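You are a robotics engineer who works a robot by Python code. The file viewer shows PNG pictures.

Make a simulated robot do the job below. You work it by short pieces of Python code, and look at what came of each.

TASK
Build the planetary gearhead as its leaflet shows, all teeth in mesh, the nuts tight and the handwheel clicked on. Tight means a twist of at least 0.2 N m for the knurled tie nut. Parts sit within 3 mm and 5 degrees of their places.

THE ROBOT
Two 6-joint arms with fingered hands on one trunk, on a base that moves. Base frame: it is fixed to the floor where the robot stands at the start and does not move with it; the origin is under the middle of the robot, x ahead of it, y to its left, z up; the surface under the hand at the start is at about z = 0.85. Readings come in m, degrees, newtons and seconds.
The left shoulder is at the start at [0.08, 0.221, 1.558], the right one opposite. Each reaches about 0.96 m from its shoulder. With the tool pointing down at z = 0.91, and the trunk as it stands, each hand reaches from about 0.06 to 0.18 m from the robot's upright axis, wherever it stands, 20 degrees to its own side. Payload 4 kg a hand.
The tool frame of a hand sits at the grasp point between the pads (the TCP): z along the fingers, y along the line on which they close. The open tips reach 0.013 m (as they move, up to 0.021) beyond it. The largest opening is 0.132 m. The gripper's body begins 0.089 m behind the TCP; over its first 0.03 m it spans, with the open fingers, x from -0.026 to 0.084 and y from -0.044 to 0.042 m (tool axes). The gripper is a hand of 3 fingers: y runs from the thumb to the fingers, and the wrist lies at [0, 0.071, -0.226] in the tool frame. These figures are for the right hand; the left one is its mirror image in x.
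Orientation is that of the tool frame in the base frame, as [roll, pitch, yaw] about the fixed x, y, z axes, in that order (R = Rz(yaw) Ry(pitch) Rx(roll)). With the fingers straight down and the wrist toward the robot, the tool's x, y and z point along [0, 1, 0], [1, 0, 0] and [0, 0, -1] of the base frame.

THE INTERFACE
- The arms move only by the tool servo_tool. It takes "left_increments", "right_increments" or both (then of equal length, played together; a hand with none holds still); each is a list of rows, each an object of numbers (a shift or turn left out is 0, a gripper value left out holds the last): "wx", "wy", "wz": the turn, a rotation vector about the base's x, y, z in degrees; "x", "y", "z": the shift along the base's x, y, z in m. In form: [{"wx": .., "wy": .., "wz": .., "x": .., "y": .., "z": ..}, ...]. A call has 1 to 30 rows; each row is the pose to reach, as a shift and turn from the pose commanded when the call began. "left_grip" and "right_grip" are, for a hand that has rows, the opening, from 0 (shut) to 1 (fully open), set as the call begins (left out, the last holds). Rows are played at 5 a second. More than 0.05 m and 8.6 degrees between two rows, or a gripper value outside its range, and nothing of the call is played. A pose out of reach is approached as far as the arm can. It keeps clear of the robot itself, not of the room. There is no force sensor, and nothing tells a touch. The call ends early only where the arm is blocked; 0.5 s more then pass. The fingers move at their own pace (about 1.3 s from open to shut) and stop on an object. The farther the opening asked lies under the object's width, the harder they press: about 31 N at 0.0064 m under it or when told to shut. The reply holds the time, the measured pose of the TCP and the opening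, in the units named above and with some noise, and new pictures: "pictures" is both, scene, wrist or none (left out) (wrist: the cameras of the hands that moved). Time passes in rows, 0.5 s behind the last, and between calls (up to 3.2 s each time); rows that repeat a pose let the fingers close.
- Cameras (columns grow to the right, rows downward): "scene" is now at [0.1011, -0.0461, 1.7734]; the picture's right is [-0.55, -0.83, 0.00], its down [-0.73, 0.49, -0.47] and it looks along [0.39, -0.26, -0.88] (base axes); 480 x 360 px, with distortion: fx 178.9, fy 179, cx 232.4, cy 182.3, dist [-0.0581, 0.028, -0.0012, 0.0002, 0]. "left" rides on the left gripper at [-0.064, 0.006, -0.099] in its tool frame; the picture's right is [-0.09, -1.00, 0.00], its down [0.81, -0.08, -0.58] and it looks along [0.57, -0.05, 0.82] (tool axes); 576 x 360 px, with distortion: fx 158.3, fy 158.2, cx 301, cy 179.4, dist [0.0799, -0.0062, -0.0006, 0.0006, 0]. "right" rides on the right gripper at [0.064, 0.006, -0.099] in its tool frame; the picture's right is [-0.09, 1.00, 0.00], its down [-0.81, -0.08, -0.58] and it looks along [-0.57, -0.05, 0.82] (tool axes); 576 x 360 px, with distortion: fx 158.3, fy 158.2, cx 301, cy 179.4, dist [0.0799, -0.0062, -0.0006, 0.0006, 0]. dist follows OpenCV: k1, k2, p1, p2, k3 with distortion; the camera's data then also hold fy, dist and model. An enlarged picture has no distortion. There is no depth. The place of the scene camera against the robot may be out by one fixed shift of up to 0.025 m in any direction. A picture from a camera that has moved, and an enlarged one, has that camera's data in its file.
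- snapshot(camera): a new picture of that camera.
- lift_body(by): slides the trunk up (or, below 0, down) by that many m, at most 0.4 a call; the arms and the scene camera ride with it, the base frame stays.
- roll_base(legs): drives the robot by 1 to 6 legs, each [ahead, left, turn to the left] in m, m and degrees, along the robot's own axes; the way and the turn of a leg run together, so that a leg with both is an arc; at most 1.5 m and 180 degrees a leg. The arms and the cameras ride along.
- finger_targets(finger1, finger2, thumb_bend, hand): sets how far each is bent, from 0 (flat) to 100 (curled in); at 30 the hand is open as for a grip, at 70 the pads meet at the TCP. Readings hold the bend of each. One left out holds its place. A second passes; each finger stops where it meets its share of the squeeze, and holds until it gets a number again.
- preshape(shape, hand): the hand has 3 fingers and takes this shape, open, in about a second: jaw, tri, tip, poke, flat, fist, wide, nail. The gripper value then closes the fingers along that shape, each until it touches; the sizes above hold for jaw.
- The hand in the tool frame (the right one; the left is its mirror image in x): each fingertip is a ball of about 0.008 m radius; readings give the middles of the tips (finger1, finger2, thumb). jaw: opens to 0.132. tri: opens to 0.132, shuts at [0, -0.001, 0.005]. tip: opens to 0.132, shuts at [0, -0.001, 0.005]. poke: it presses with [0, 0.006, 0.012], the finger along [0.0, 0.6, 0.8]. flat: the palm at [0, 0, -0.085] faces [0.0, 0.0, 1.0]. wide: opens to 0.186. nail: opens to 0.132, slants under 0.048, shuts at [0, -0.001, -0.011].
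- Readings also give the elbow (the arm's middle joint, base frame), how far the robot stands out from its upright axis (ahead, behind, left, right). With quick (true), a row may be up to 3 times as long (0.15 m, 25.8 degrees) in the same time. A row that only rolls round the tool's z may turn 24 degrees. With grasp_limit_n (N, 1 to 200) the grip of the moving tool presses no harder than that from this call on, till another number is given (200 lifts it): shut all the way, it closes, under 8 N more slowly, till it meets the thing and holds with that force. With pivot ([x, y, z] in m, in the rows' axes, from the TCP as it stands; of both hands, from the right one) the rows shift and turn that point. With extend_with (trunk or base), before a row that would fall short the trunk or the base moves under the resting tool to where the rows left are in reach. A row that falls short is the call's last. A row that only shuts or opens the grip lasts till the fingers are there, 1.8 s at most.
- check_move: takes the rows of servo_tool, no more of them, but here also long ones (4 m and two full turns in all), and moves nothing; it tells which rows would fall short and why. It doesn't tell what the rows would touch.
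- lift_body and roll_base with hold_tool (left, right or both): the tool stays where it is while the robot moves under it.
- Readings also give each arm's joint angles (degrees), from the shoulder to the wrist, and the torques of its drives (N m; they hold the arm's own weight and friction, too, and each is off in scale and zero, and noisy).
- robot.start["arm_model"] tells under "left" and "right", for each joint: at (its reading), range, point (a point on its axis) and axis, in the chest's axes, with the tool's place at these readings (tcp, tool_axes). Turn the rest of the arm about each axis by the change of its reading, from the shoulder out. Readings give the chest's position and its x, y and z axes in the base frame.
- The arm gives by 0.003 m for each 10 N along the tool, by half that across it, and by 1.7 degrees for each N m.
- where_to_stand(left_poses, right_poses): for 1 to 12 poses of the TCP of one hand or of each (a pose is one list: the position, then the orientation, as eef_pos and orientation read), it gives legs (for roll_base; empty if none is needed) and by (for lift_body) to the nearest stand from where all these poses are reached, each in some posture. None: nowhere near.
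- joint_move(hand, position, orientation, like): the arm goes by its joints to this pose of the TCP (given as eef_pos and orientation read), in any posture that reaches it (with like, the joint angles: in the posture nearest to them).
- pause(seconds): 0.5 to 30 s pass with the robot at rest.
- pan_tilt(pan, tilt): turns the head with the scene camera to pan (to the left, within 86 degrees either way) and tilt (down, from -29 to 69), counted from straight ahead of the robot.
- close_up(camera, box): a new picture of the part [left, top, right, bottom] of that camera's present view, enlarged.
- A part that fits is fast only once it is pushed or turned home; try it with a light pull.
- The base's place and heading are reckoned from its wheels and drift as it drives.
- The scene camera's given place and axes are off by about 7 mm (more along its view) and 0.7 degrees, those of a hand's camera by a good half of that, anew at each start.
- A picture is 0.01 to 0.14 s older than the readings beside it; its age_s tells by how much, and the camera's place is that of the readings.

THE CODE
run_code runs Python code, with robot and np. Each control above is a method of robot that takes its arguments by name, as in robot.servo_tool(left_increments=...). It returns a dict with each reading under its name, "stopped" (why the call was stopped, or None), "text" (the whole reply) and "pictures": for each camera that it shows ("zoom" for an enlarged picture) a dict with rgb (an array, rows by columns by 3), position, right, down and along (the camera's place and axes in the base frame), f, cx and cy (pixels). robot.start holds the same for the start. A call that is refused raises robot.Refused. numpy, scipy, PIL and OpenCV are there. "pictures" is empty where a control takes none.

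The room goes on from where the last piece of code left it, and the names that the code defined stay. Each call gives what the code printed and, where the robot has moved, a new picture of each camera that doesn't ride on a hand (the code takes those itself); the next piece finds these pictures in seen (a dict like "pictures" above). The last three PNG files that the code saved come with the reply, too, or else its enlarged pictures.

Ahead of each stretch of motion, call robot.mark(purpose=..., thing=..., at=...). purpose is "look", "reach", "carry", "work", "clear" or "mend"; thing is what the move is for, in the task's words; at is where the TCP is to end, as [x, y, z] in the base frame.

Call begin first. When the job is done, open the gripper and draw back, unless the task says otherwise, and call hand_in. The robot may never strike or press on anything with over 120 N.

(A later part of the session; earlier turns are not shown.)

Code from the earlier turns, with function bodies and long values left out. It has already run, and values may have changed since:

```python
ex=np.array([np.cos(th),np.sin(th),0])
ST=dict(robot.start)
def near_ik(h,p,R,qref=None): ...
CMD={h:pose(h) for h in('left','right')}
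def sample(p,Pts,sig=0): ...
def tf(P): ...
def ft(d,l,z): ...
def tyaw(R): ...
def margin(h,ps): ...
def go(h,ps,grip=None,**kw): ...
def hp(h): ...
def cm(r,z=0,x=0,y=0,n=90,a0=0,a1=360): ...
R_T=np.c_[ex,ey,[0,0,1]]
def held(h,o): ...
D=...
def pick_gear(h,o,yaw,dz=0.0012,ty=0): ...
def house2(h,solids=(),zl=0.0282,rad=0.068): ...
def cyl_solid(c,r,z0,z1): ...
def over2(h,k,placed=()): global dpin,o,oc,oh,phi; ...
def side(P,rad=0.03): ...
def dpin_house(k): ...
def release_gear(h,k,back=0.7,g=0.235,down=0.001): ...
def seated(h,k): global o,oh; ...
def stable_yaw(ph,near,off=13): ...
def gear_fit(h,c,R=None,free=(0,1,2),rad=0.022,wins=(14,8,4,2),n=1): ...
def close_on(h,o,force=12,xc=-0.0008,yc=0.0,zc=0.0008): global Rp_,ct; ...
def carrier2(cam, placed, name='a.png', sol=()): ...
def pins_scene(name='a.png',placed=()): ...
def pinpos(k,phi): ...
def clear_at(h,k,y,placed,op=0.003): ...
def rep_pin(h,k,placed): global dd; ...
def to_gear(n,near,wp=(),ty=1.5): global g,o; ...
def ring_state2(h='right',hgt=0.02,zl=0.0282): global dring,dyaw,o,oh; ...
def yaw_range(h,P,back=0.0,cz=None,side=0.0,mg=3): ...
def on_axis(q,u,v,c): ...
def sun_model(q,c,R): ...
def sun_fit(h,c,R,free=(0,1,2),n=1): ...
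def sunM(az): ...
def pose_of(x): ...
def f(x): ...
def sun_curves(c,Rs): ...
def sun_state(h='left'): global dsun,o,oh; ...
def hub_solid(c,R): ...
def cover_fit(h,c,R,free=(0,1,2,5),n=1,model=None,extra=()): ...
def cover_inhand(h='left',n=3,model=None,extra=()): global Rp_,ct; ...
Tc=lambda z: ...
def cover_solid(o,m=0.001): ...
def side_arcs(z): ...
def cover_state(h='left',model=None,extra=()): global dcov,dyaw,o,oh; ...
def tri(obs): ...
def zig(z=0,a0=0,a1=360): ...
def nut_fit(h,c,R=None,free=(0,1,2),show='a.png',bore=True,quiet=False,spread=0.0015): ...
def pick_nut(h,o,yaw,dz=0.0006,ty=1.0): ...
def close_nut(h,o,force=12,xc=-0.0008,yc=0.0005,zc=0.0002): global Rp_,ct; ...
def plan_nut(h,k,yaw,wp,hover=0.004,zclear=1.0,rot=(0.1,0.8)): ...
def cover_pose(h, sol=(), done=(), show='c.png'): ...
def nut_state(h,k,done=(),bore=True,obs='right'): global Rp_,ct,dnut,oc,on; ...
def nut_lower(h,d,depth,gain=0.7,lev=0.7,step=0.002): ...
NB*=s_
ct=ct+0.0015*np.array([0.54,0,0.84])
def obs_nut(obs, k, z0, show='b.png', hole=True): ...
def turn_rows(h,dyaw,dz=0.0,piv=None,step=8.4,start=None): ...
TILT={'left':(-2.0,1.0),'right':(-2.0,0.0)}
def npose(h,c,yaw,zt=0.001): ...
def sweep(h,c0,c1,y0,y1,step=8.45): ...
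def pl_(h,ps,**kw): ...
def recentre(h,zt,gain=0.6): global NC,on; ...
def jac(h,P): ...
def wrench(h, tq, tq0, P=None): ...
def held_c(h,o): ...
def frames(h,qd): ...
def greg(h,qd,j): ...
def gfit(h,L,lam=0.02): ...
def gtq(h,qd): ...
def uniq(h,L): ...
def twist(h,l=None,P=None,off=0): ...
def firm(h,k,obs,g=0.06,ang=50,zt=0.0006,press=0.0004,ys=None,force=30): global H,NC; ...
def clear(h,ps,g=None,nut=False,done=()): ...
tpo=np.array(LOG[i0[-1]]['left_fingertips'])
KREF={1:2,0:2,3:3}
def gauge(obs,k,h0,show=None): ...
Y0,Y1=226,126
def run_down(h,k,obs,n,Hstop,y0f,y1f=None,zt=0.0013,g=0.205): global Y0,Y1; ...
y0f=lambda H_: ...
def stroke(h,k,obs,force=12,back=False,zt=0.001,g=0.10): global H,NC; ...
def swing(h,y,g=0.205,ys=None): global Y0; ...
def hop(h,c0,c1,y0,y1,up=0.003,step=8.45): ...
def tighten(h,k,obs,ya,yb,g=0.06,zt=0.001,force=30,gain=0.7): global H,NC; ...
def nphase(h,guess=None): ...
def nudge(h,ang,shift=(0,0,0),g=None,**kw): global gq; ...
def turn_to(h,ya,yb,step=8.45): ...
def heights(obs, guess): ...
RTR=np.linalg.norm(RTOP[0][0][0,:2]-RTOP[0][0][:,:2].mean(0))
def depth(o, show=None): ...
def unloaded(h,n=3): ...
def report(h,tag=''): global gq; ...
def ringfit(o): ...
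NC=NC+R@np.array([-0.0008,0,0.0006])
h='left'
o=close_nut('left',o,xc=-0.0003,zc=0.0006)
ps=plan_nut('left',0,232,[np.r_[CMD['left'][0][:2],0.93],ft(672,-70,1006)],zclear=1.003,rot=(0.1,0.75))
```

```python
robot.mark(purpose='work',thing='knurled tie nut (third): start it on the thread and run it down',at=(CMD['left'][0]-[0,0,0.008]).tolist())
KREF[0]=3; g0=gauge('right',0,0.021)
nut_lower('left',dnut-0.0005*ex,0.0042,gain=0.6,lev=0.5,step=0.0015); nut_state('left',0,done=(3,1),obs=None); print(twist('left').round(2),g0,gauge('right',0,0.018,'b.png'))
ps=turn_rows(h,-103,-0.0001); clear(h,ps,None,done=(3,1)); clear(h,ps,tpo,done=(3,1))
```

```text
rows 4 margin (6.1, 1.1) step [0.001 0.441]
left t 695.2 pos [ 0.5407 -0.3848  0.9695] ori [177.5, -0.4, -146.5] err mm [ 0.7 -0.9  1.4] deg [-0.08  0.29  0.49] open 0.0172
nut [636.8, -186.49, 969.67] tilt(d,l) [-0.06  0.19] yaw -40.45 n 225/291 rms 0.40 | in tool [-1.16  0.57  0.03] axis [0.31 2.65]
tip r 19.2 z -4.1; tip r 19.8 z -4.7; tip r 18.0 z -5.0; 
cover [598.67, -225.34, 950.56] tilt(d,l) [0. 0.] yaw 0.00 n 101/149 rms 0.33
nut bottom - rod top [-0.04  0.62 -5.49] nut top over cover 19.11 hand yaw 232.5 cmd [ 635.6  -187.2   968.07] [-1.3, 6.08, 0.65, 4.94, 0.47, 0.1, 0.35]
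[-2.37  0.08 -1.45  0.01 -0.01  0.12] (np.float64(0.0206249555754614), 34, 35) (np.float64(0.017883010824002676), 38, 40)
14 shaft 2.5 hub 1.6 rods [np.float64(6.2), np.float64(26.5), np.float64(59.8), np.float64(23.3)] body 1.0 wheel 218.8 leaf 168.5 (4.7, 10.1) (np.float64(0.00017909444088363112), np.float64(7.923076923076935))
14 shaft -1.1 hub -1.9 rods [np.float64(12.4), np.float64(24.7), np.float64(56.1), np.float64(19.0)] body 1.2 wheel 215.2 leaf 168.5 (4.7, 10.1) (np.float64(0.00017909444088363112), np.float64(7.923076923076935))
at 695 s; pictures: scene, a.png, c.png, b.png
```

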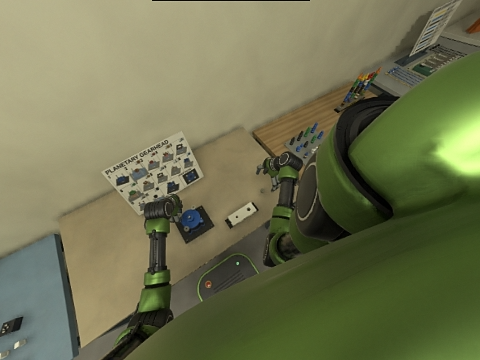

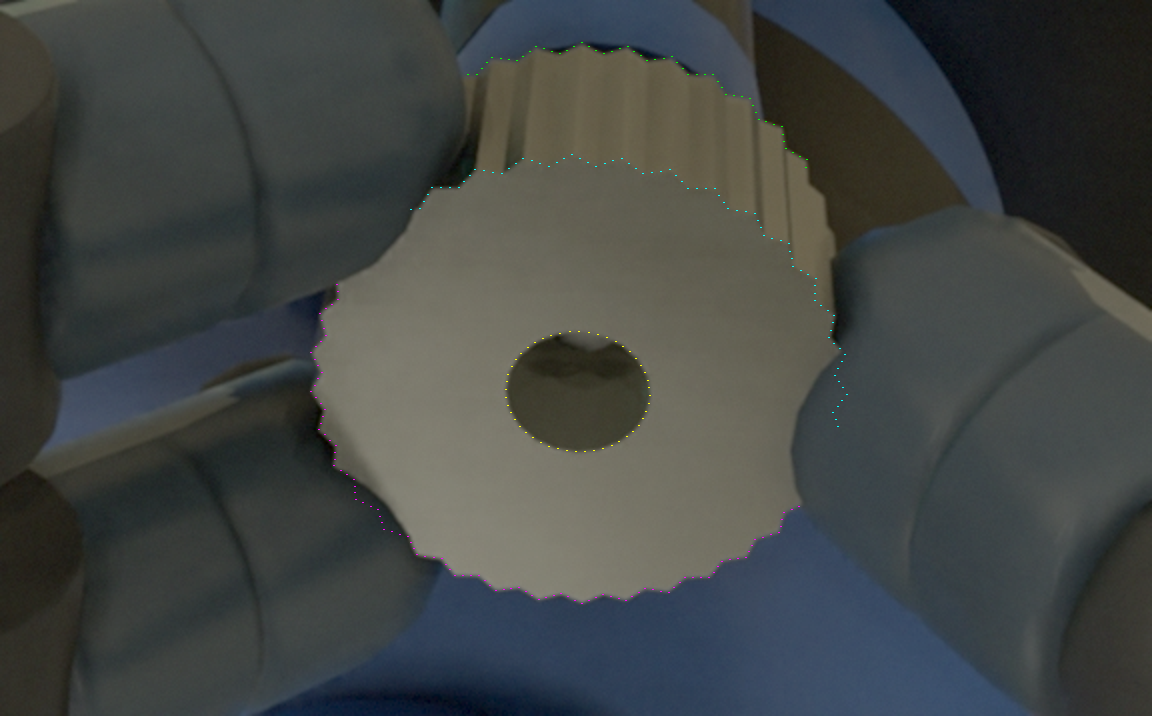

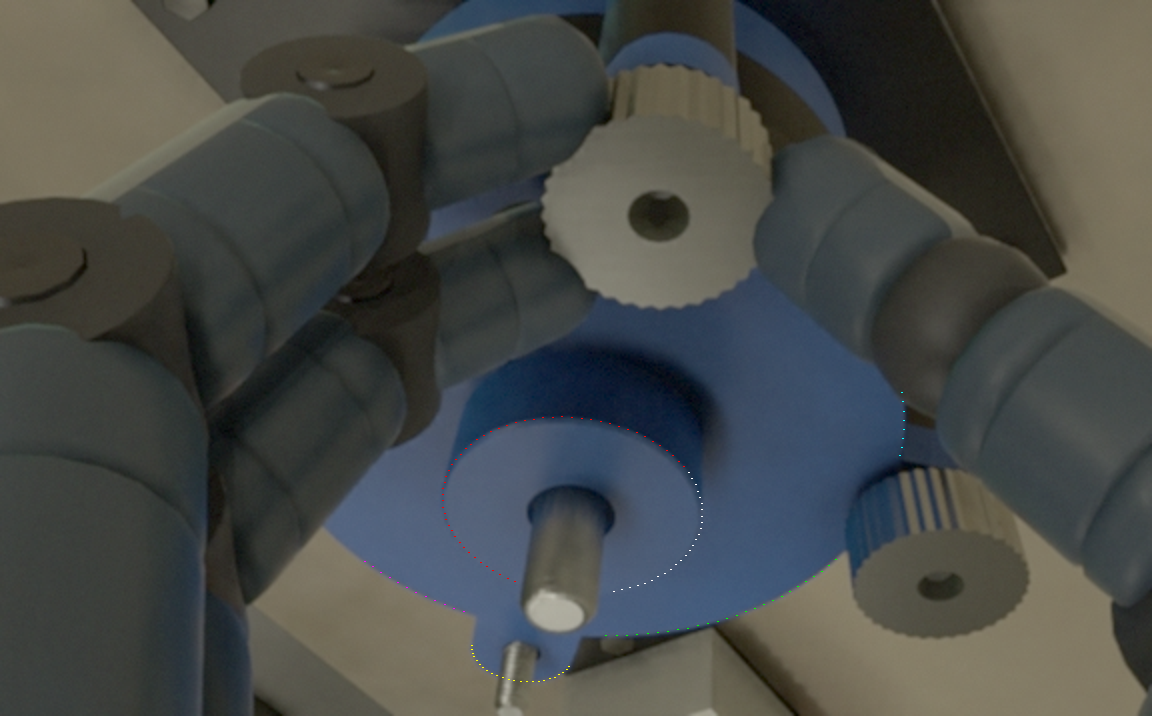

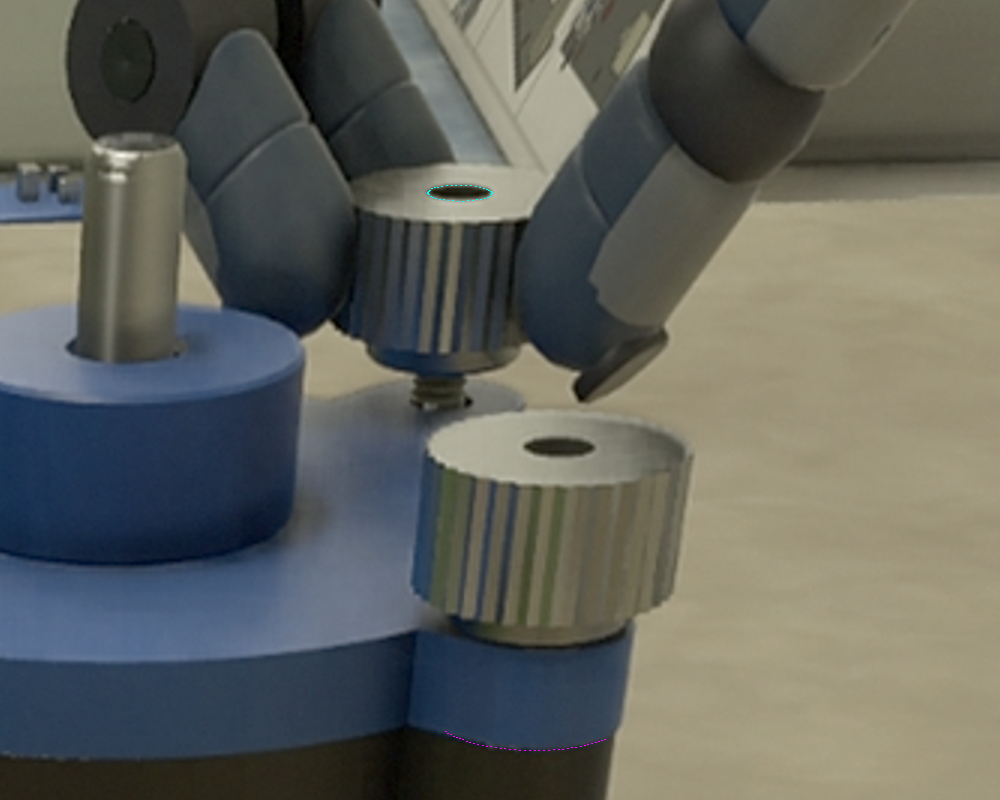

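```python
H=0.01788; ps=turn_rows(h,-88,-0.0000); pl_(h,ps); H1=gauge('right',0,H,'b.png'); print(twist(h).round(2),H1)
P,R=hp(h); on=nut_fit(h,P+R@ct,R_T); print(tyaw(R)%360,tyaw(CMD[h][1])%360,depth(on)); print(margin(h,[npose(h,on['c'],yy) for yy in np.arange(146,235.1,5.9)]+[npose(h,on['c'],235)]))
```

```text
[ 2.93  1.71 -4.61 -0.01  0.   -0.1 ] (np.float64(0.01752835035087963), 40, 20)
nut [635.87, -188.35, 969.3] tilt(d,l) [0. 0.] yaw 1.96 n 216/294 rms 0.39 | in tool [-0.83 -0.19 -0.39] axis [0.62 2.52]
tip r 19.1 z -4.4; tip r 19.1 z -4.7; tip r 17.1 z -5.9; 
144.07373120239697 144.0113035042835 8.98
(2.8, 7.9)
at 698 s; pictures: scene, b.png, a.png
```

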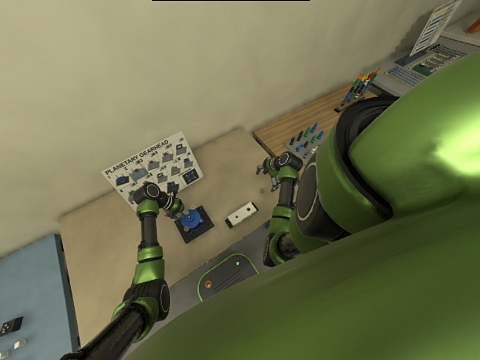

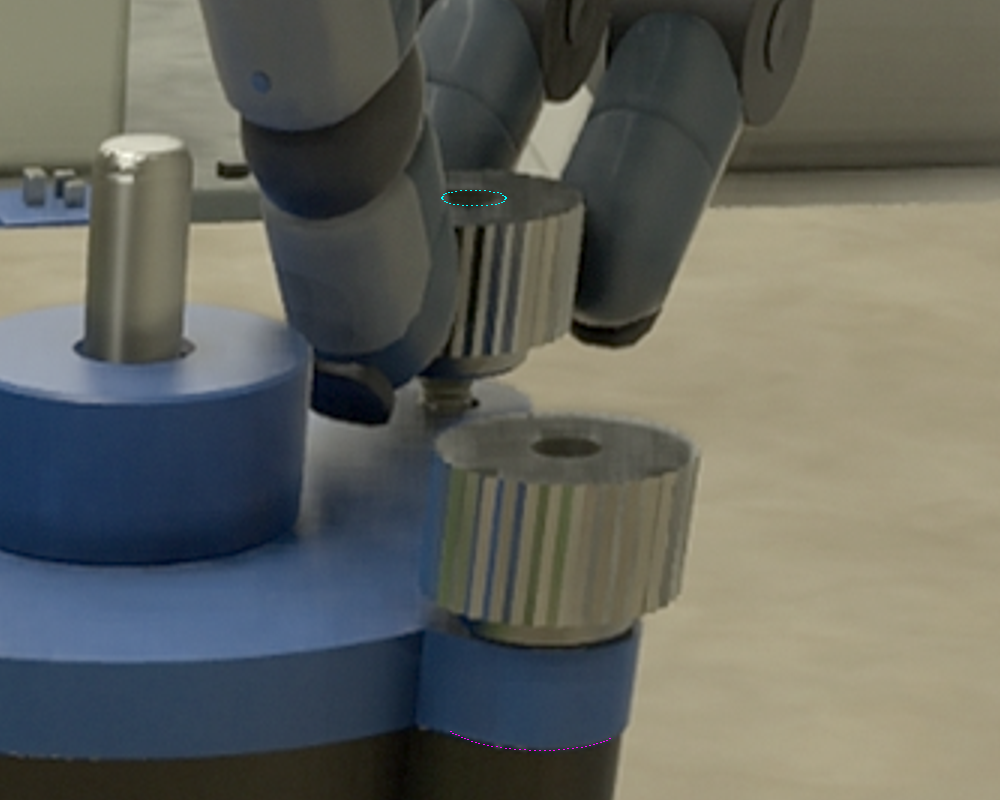

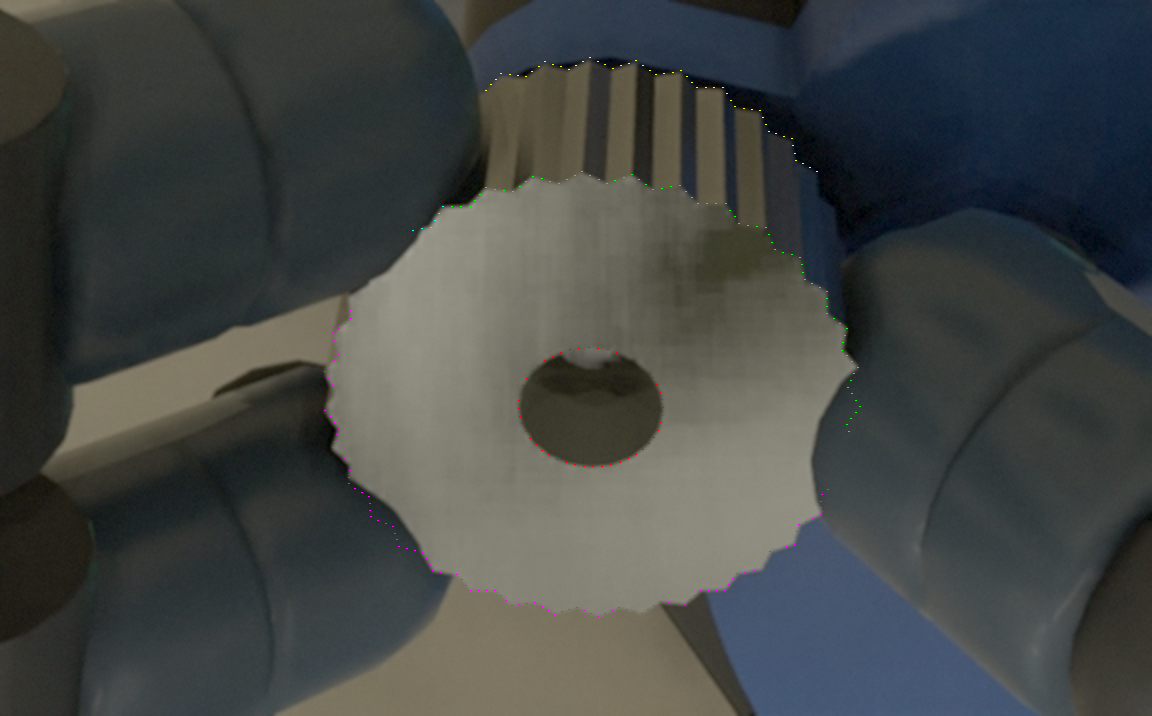

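```python
def depth(o):
    q=o['p']; v=R_T.T@(q['position']-o['c']); a=np.degrees(np.arctan2(v[1],v[0])); M=cm(RTR,0,n=40,a0=a-80,a1=a+80)@R_T.T; best=(-1e9,0)
    def inside(P_):
        t=(o['c'][2]-P_[:,2])/(q['position'][2]-P_[:,2]); X=P_+(q['position']-P_)*t[:,None]; return np.linalg.norm((X-o['c'])[:,:2],axis=1)<NB-0.0002
    for z in np.arange(0.0012,0.0068,0.00002):
        A,B=o['c']-[0,0,z]+M*0.88,o['c']-[0,0,z]+M*1.12; m=inside(A)&inside(B)
        if m.sum()>=6: best=max(best,(np.mean((sample(q,A).sum(-1)-sample(q,B).sum(-1))[m]),z))
    return round(float(best[1])*1e3,2)
def cycle(h,k,obs,ys,y0,y1,zt,g=0.11,force=12,gopen=0.205):
    # swing back open from ys to y0, measure, close and turn to y1
    global NC,H,Y0,Y1,D
    pl_(h,[CMD[h]]+(hop(h,NC,NC,ys,y0,up=0.002) if H<0.0152 else sweep(h,NC,NC,ys,y0)),grip=gopen); Y0,Y1=y0,y1
    c_=recentre(h,zt); D=depth(on); ph=on['ph']; H,n1,n2=gauge(obs,k,H,'c.png'); dz=np.array([0,0,-(Y0-Y1)/360*0.001])
    p0=npose(h,NC,Y0); pl_(h,[p0,p0]+sweep(h,NC,NC+dz,Y0,Y1),grip=g,grasp_limit_n=force); NC=NC+dz; w=twist(h)
    P,R=hp(h); o_=nut_fit(h,P+R@np.array([0,0,zt]),R_T,quiet=True); c2,_=held(h,o_); D2=depth(o_)
    print('t %.0f H0 %.2f (%d/%d) depth %.2f -> %.2f ph %.1f -> %.1f'%(ST['time'],H*1e3,n1,n2,D,D2,ph,o_['ph']),'start',(c_*1e3).round(1),'end',(c2*1e3).round(1),'tips',(np.array(ST[h+'_fingertips'])[:,1]*1e3).round(1),'w',w[[0,1,2,5]].round(2))
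    H=H+dz[2]; return w,D2
H=0.01755; c_,_=held(h,on); NC=CMD[h][0]+CMD[h][1]@c_+[0,0,0.0012]; y=144
for i in range(6):
    y1=145 if H>0.0165 else 151
    w,d2=cycle(h,0,'right',y,235,y1,0.0012); y=y1
    if w[5]<-0.19: break
gauge('right',0,H,'b.png')
```

```text
t 706 H0 17.60 (39/40) depth 2.36 -> 2.06 ph 2.0 -> 3.6 start [-0.3 -1.1  1.7] end [0.  0.3 1. ] tips [ 16.   16.  -16.5] w [ 2.38  0.9   0.28 -0.1 ]
t 714 H0 17.35 (39/40) depth 2.38 -> 2.28 ph 3.6 -> 4.8 start [-1.5  0.2  0.7] end [-0.4 -0.4  0.3] tips [ 15.1  13.8 -17.6] w [ 2.98 -0.9   0.7  -0.07]
t 722 H0 17.15 (40/37) depth 2.18 -> 1.70 ph 4.8 -> 6.8 start [ 0.1 -0.8  1.7] end [ 0.4 -0.4  0.7] tips [ 14.9  15.4 -18.1] w [ 3.55 -0.84 -0.3  -0.09]
t 730 H0 16.89 (39/38) depth 1.80 -> 1.86 ph 6.7 -> 8.1 start [-0.5 -0.4  1.1] end [-0.  -0.4  0.1] tips [ 14.8  14.6 -17.9] w [ 2.19  1.36 -1.7  -0.1 ]
t 738 H0 16.64 (39/40) depth 1.88 -> 1.96 ph 8.0 -> 9.3 start [-0.3  0.6  1.2] end [ 0.3 -0.2  0.9] tips [ 14.8  14.7 -17.5] w [ 2.32  0.97  1.15 -0.09]
t 745 H0 16.39 (39/39) depth 1.82 -> 1.94 ph 9.4 -> 6.5 start [0.5 0.  0. ] end [ 0.6 -0.3  0.2] tips [ 14.6  15.1 -18.4] w [ 2.43  3.29  2.87 -0.09]
at 745 s; pictures: scene, c.png, a.png, b.png
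```

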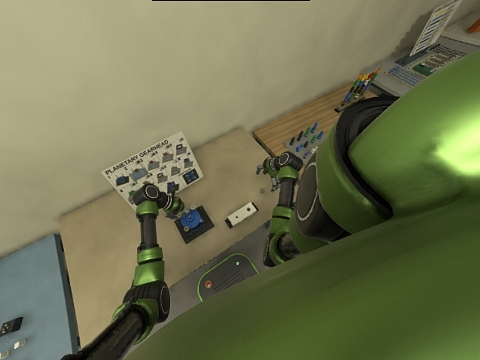

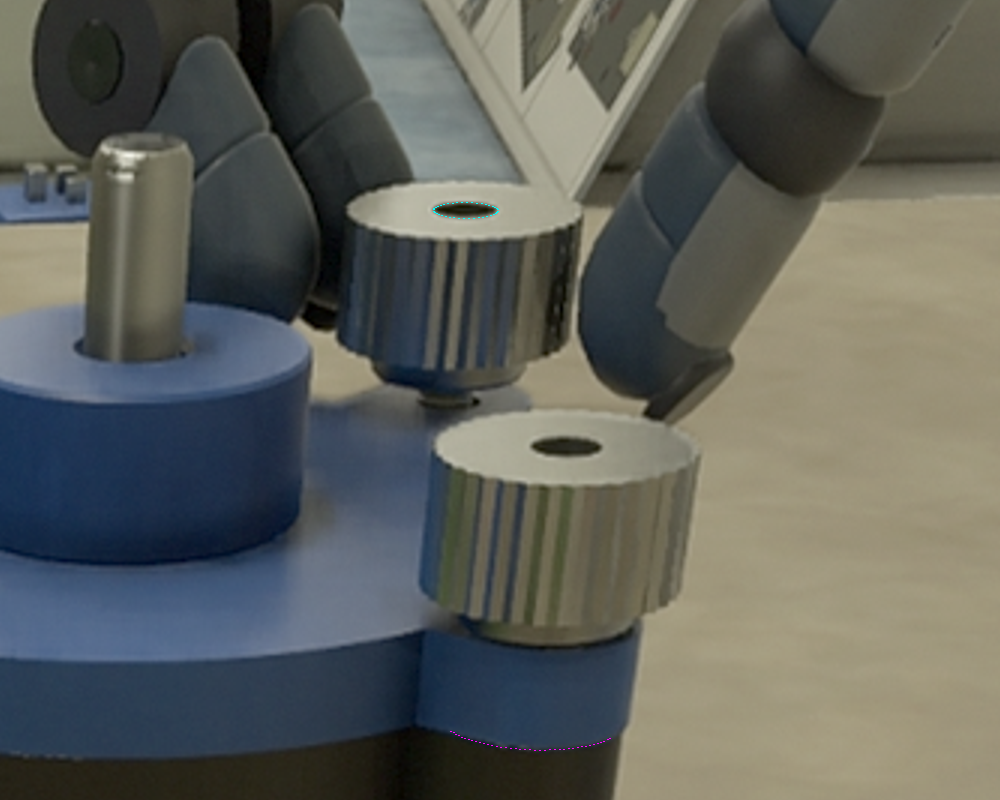

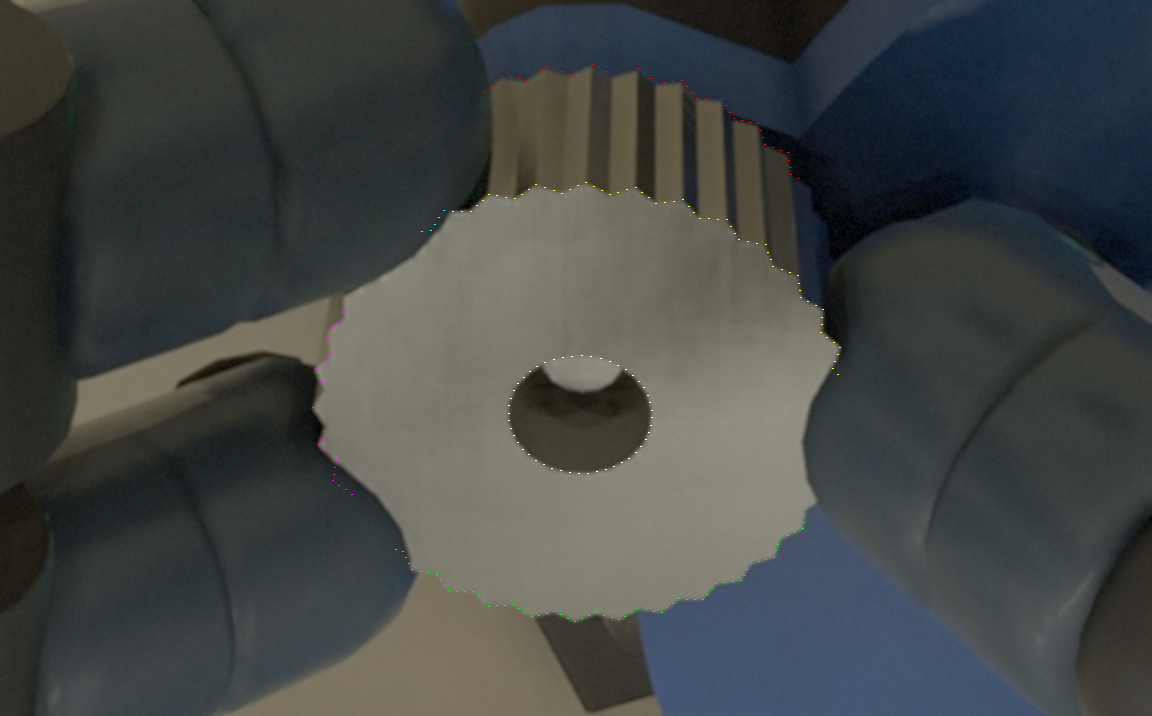

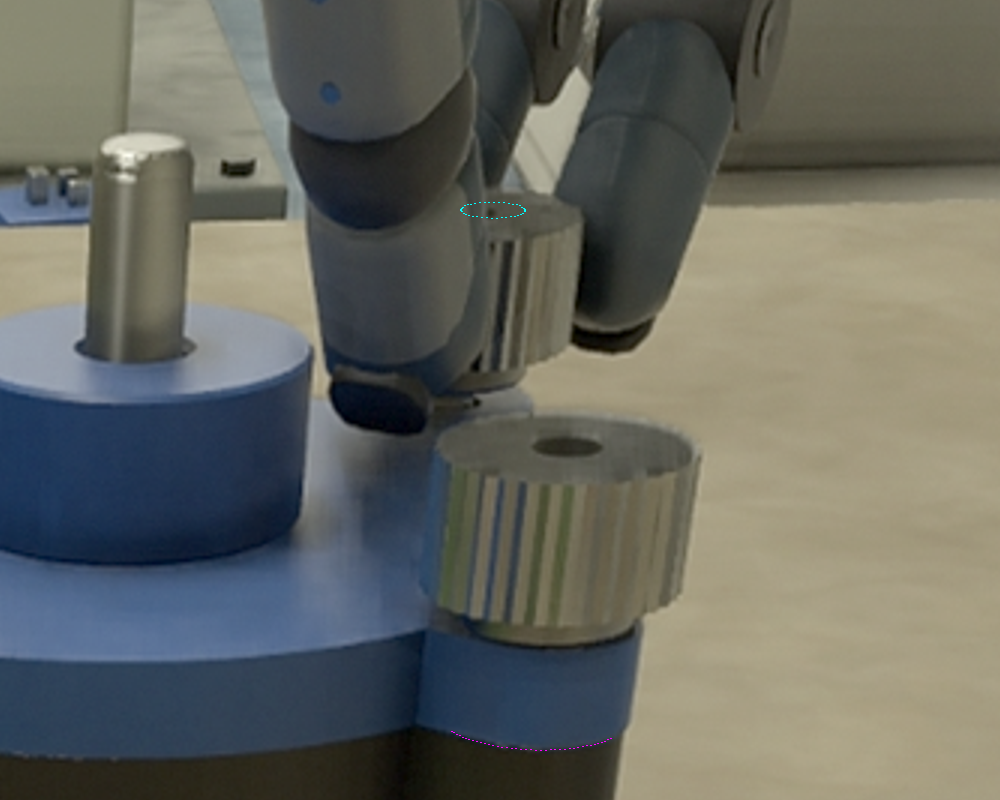

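```python
def depth(o):
    q=o['p']; v=R_T.T@(q['position']-o['c']); a=np.degrees(np.arctan2(v[1],v[0]))+180; M=cm(RTR,0,n=40,a0=a-55,a1=a+55)@R_T.T; best=(-1e9,0)
    for z in np.arange(0.0012,0.0062,0.00002):
        A,B=o['c']-[0,0,z]+M*0.9,o['c']-[0,0,z]+M*1.1; best=max(best,(np.mean((sample(q,A).sum(-1)-sample(q,B).sum(-1))),z))
    return round(float(best[1])*1e3,2)
P,R=hp(h); o_=nut_fit(h,P+R@np.array([0,0,0.0005]),R_T,quiet=True); print(depth(o_))
for i in range(9):
    if H<0.0152: TILT['left']=(-1.0,1.0)
    y1=151 if H>0.0150 else 156
    w,d2=cycle(h,0,'right',y,235,y1,0.0013 if H>0.0150 else 0.0019); y=y1
    if w[5]<-0.19 or H<0.0142: break
gauge('right',0,H,'b.png')
```

```text
4.96
t 752 H0 16.17 (39/39) depth 5.00 -> 4.76 ph 6.5 -> 6.7 start [-0.4  0.1  1.2] end [-0.4  0.   0.3] tips [ 15.3  15.2 -16.3] w [ 3.83 -0.35 -0.25 -0.1 ]
t 759 H0 15.93 (39/38) depth 4.76 -> 4.50 ph 6.6 -> 5.7 start [-0.3 -0.4  2.3] end [ 0.1 -0.6  1. ] tips [ 13.6  15.8 -18.6] w [ 3.88 -0.18 -0.22 -0.1 ]
t 766 H0 15.75 (37/39) depth 4.56 -> 4.26 ph 5.6 -> 3.7 start [ 0.3 -0.7  1. ] end [ 0.5 -0.2  0.2] tips [ 15.2  15.2 -18. ] w [ 2.02  2.16 -1.4  -0.07]
t 774 H0 15.53 (34/40) depth 4.34 -> 4.04 ph 3.6 -> 1.3 start [-0.1  0.7  0.9] end [-0.2  0.5  0.7] tips [ 14.7  16.6 -17.4] w [ 1.57  3.19  0.82 -0.11]
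t 781 H0 15.32 (37/40) depth 4.10 -> 3.82 ph 1.4 -> 0.4 start [-0.7  0.7  0.9] end [-0.5 -0.1  0.9] tips [ 14.9  14.6 -17.4] w [ 4.44  1.43  0.34 -0.09]
t 789 H0 15.12 (34/39) depth 3.90 -> 3.60 ph 0.4 -> 8.4 start [-0.9 -0.3  1.8] end [ 0.  -0.4  0.9] tips [ 15.5  15.1 -18.5] w [ 1.79  2.13  0.15 -0.1 ]
t 796 H0 14.89 (37/40) depth 3.64 -> 3.40 ph 8.3 -> 0.2 start [0.2 0.2 1.6] end [0.6 0.2 0.6] tips [ 15.4  15.7 -17.4] w [ 0.68  1.16 -0.41 -0.11]
t 803 H0 14.71 (38/38) depth 3.44 -> 3.18 ph 0.2 -> 6.2 start [ 0.2 -0.9  1.3] end [ 0.2 -0.6  1.5] tips [ 14.   15.5 -18.6] w [ 2.2   0.75  1.72 -0.08]
t 811 H0 14.49 (39/39) depth 3.22 -> 2.96 ph 6.3 -> 9.0 start [-0.3 -0.2  2.5] end [ 0.4 -0.1  1.7] tips [ 15.5  14.3 -17.1] w [ 3.57  2.54  0.27 -0.09]
at 811 s; pictures: scene, c.png, a.png, b.png
```

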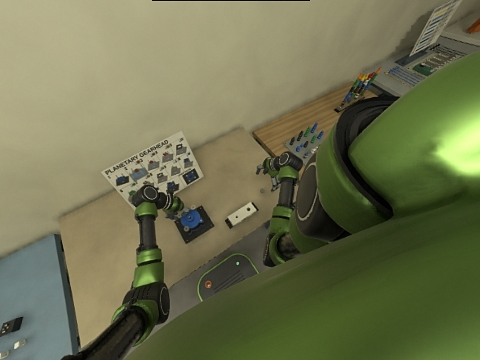

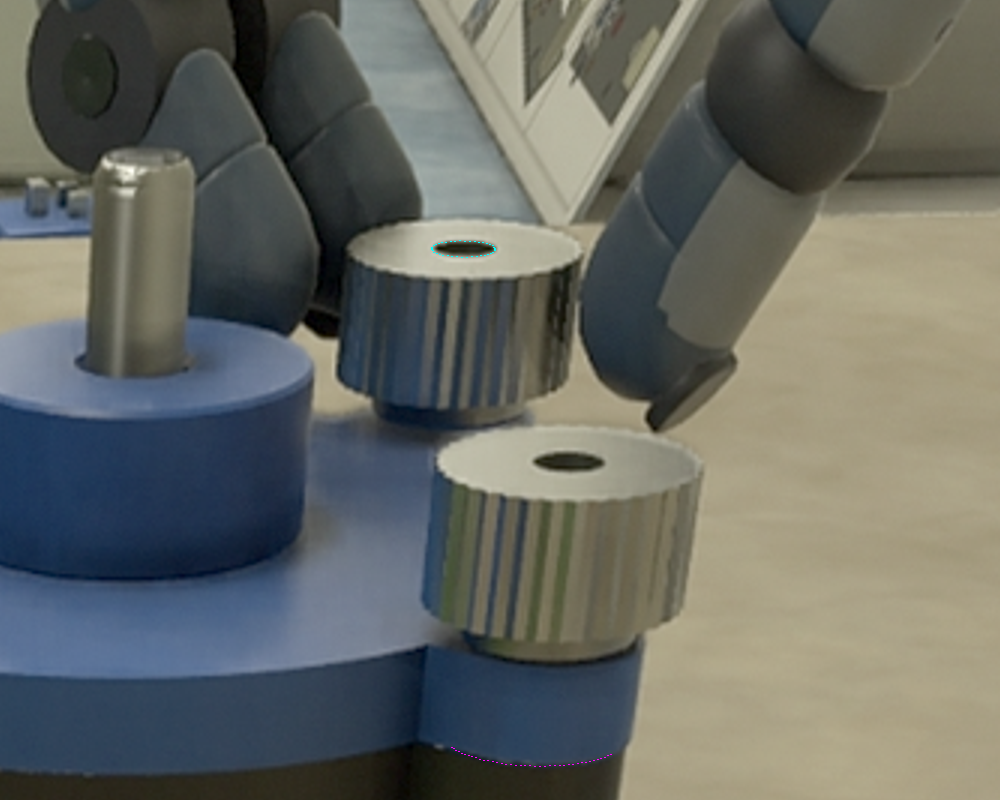

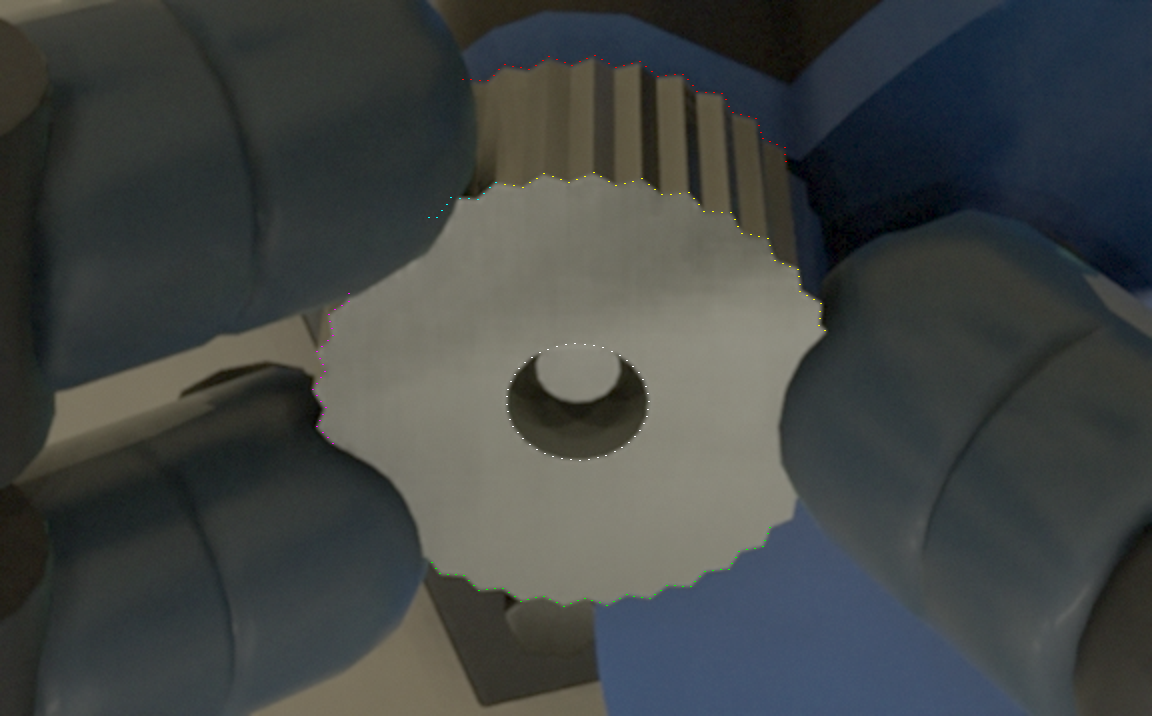

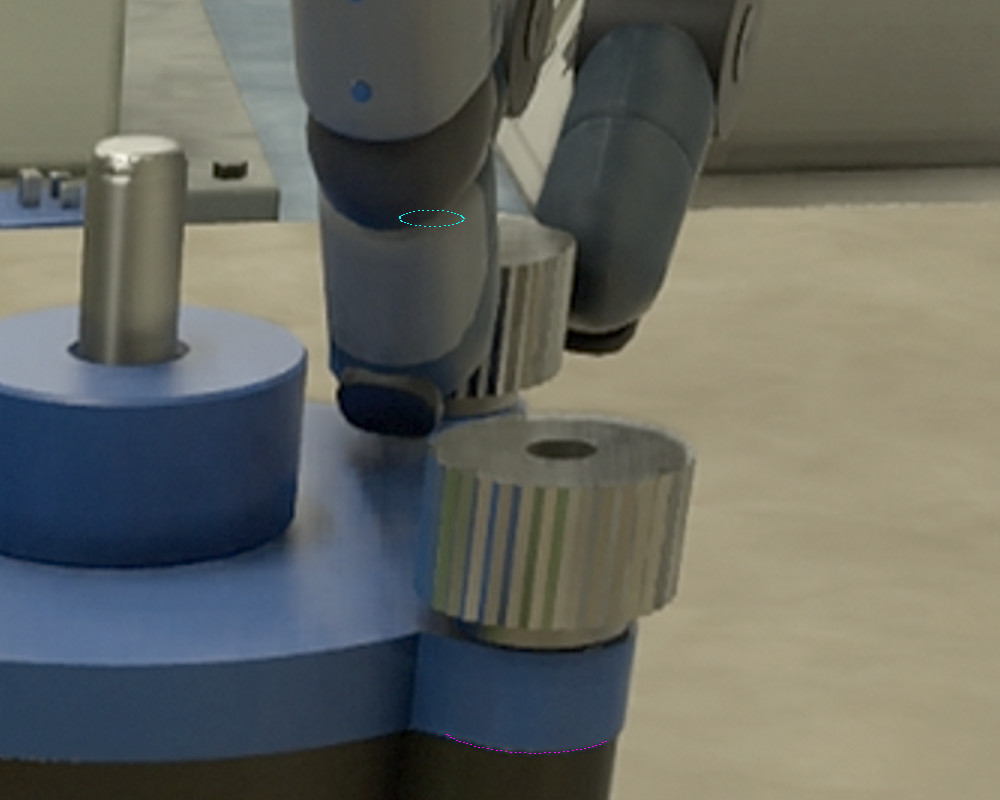

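```python
for i in range(5):
    w,d2=cycle(h,0,'right',y,235,156,0.0018,g=0.10,force=15); y=156
    if w[5]<-0.18 or D-d2<0.16: break
gauge('right',0,H,'b.png')
```

```text
t 818 H0 14.28 (37/40) depth 3.04 -> 2.74 ph 9.2 -> 2.9 start [-0.3 -0.3  1.1] end [-0.2 -0.5  0.6] tips [ 13.7  13.7 -17.9] w [ 6.51 -0.89 -0.25 -0.07]
t 825 H0 14.05 (35/40) depth 2.80 -> 2.54 ph 2.8 -> 7.3 start [0.2 0.5 1.9] end [0.6 0.3 1.3] tips [ 12.6  13.1 -14.8] w [ 1.65  2.99  1.08 -0.09]
t 836 H0 13.88 (36/39) depth 2.66 -> 2.36 ph 7.3 -> 6.6 start [-0.7 -0.1  1.8] end [-0.9 -0.1  0.9] tips [ 14.6  12.6 -15.6] w [ 6.46  0.51 -0.01 -0.22]
at 836 s; pictures: scene, c.png, a.png, b.png
```

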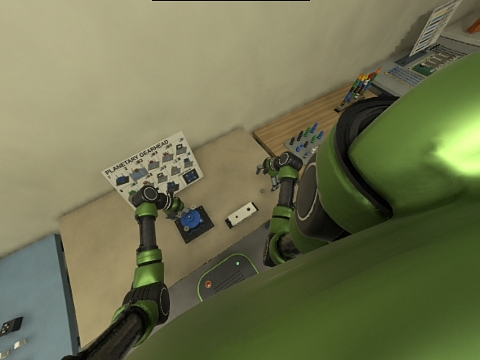

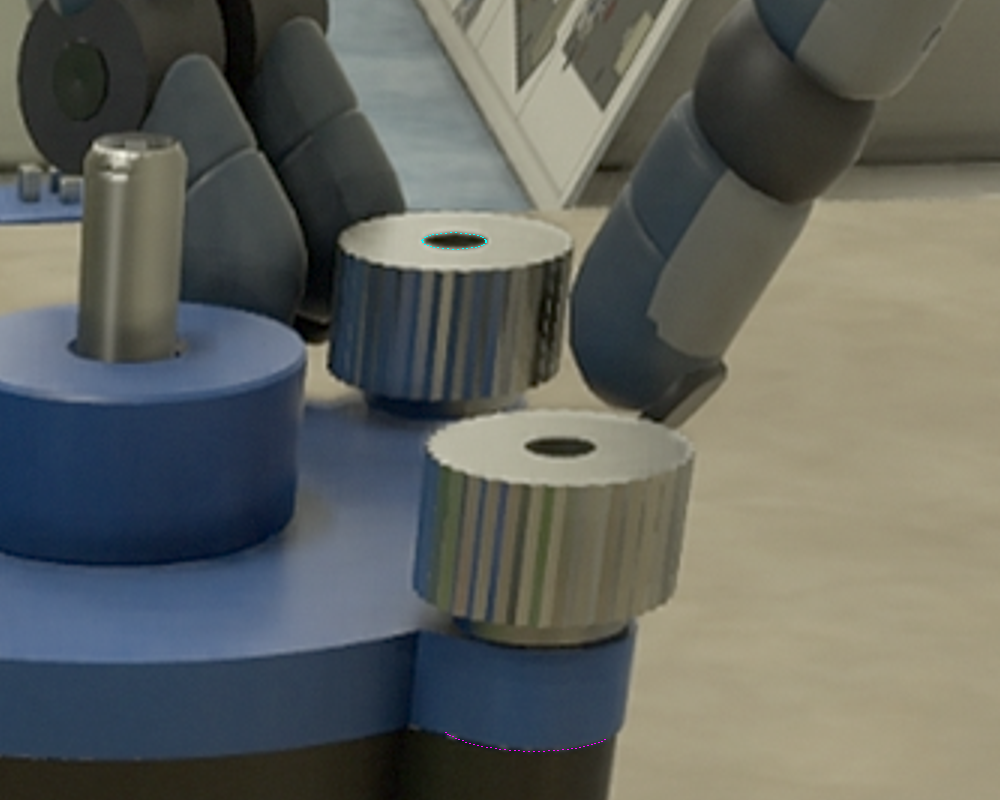

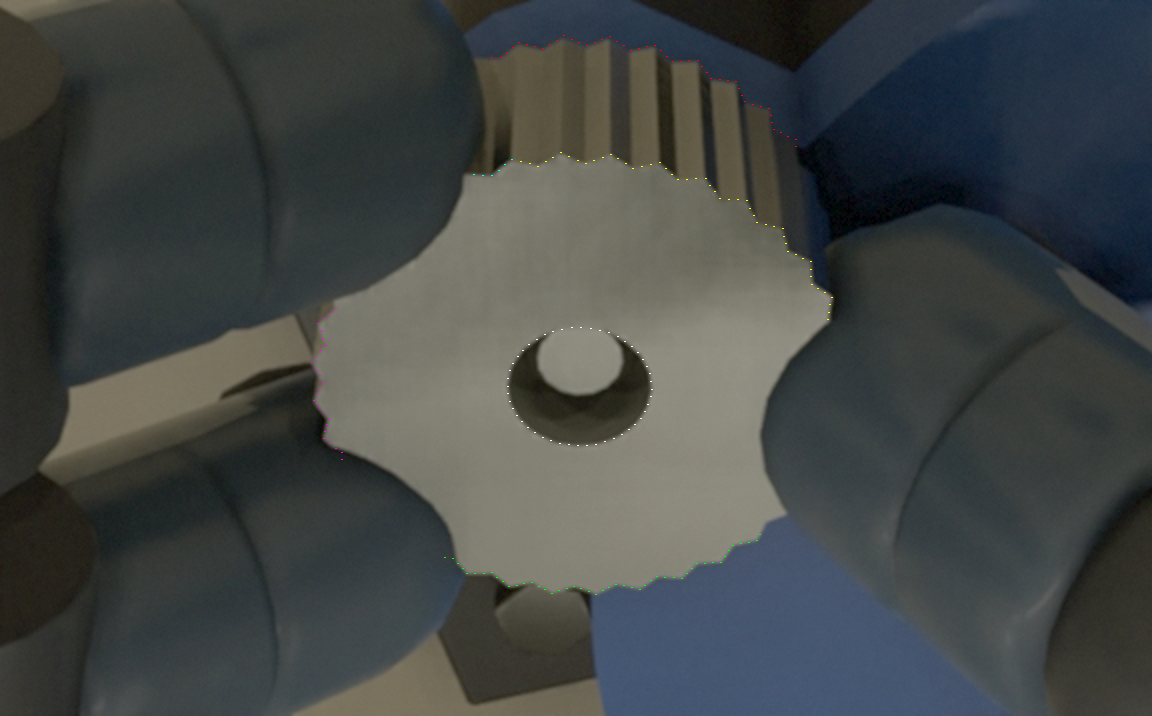

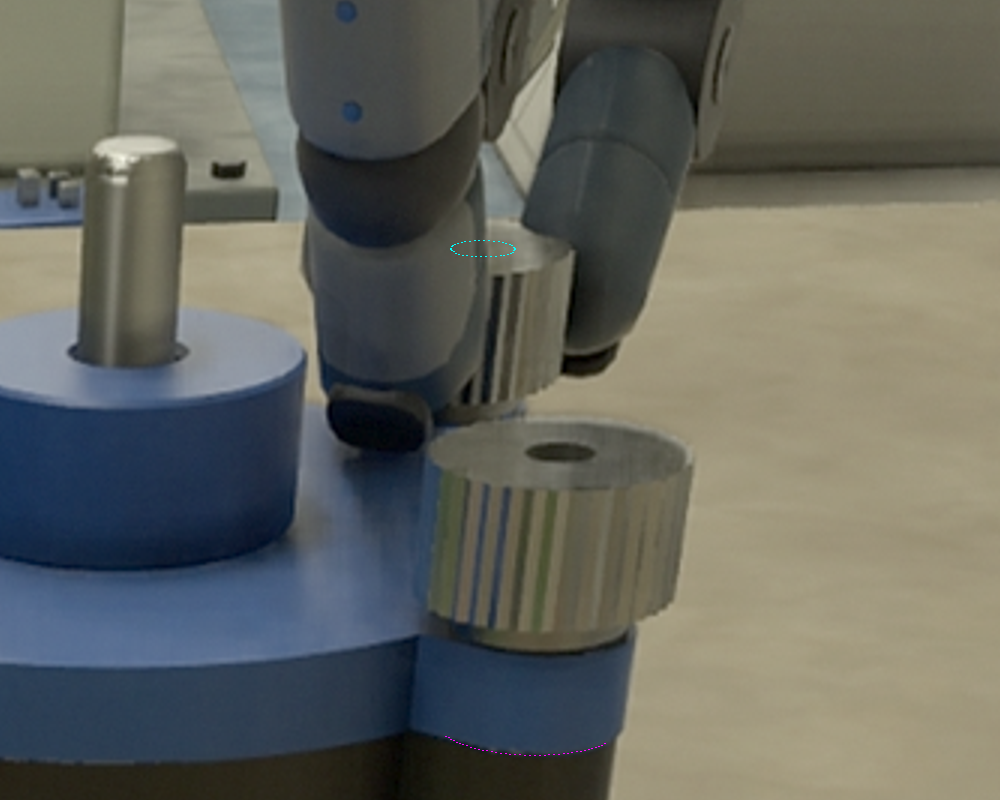

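```python
robot.mark(purpose='work',thing='knurled tie nut (third): tighten',at=CMD[h][0].tolist())
pl_(h,[CMD[h]]+hop(h,NC,NC,y,205,up=0.002),grip=0.205); y=205
c_=recentre(h,0.0021,gain=0.8); PH0=on['ph']; print((c_*1e3).round(1),PH0,depth(on)); gq=np.array([0,0,0.0015])
pl_(h,[npose(h,NC,y)]*3+turn_to(h,y,y-8),grip=0.105,grasp_limit_n=16); y-=8; w,_=report(h)
pl_(h,turn_to(h,y,y-6),grip=0.08,grasp_limit_n=24); y-=6; w,_=report(h)
for i in range(2):
    if w[5]<-0.33: break
    pl_(h,turn_to(h,y,y-4)); y-=4; w,_=report(h)
gauge('right',0,H,'b.png')
```

```text
[ 0.7 -0.8  1.1] 7.503827340009368 2.44
 843.7 yaw 197.4 lag 0.36 wind 1.6 n 176 d 2.4 nut [ 1.  -0.2  1.7] w [ 0.63  2.73  5.48 -0.01  0.   -0.24] y [ 12.6  15.2 -15.9] r [18.  19.  15.7]
 844.5 yaw 191.7 lag 0.67 wind 6.8 n 163 d 2.38 nut [ 1.1 -0.3  1.9] w [-1.18  3.42  6.66 -0.    0.01 -0.23] y [ 12.6  15.2 -15.9] r [18.1 19.1 15.6]
 845.3 yaw 187.7 lag 0.65 wind 0.3 n 172 d 2.36 nut [ 1.1 -0.3  2. ] w [-0.58  2.94  7.45 -0.    0.   -0.27] y [ 12.6  15.2 -15.9] r [18.1 19.1 15.6]
 846.0 yaw 183.7 lag 0.72 wind 3.5 n 167 d 2.34 nut [ 1.  -0.1  1.9] w [-1.23  0.36  6.33  0.01  0.01 -0.26] y [ 12.6  15.2 -15.9] r [17.9 18.9 15.8]
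at 846 s; pictures: scene, a.png, b.png
```

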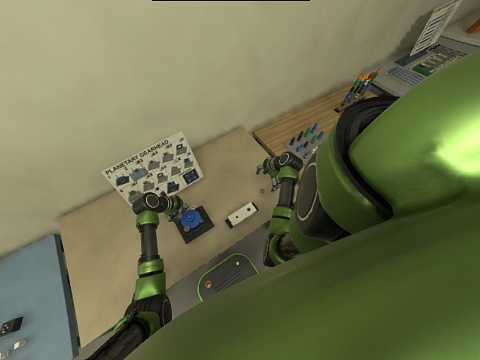

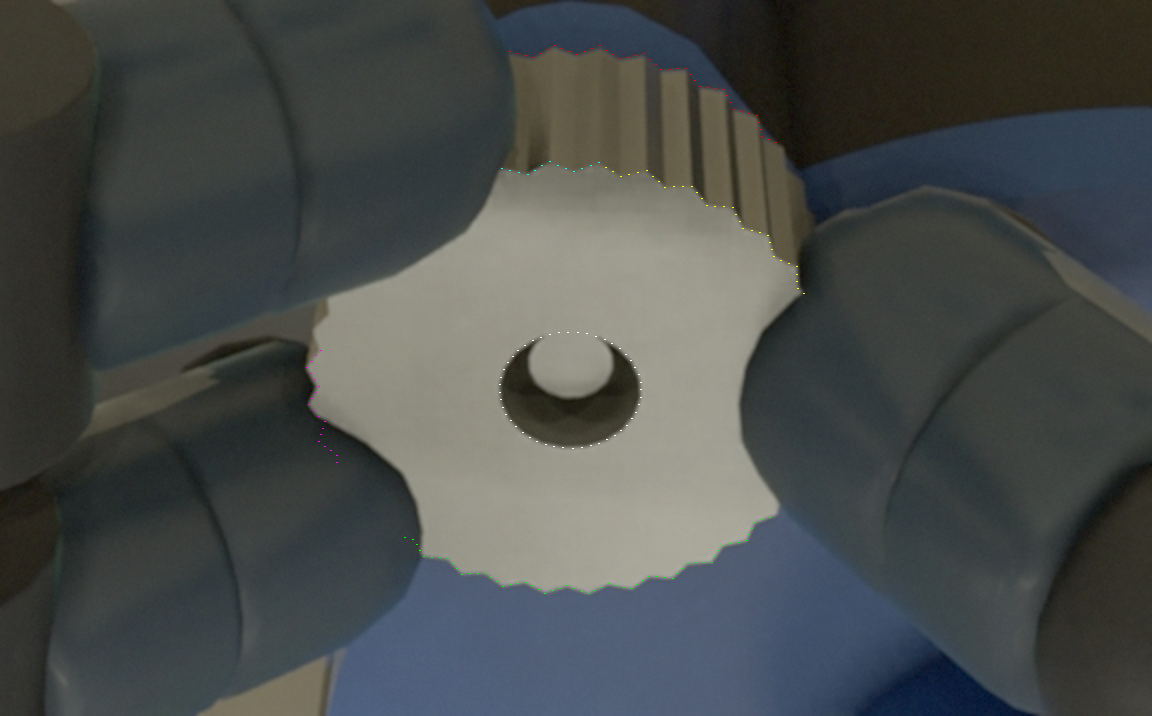

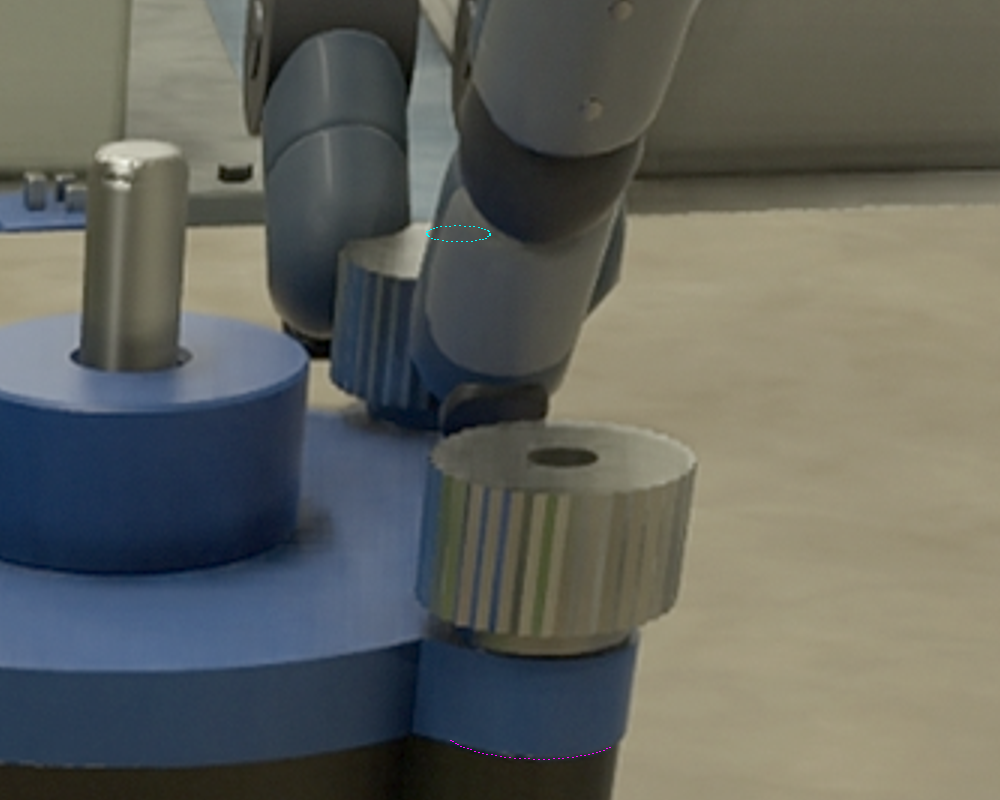

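```python
for i in range(4):
    if w[5]<-0.36 or y<160: break
    pl_(h,turn_to(h,y,y-7)); y-=7; w,_=report(h)
```

```text
846.8 yaw 176.4 lag 0.45 wind 5.1 n 169 d 2.36 nut [-0.2  0.3  2.2] w [ 2.85 -0.54  5.9  -0.    0.01 -0.14] y [ 13.5  13.4 -15. ] r [17.8 17.8 15.3]
 847.6 yaw 169.6 lag 0.64 wind 5.1 n 173 d 2.34 nut [-0.7  0.   2. ] w [ 4.49 -1.74  3.28  0.    0.01 -0.25] y [ 14.8  13.4 -15. ] r [18.8 18.3 15. ]
 848.4 yaw 162.6 lag 0.62 wind 5.6 n 174 d 2.34 nut [-0.2 -0.   2.3] w [ 3.25 -1.01  3.11  0.01  0.   -0.23] y [ 14.8  13.4 -15. ] r [19.2 18.  15. ]
 849.1 yaw 155.7 lag 0.68 wind 6.2 n 156 d 2.3 nut [ 0.8 -0.1  2.8] w [ 2.76 -0.18  4.39  0.01  0.   -0.32] y [ 13.6  13.4 -15. ] r [18.8 17.4 15. ]
at 849 s; pictures: scene, a.png
```

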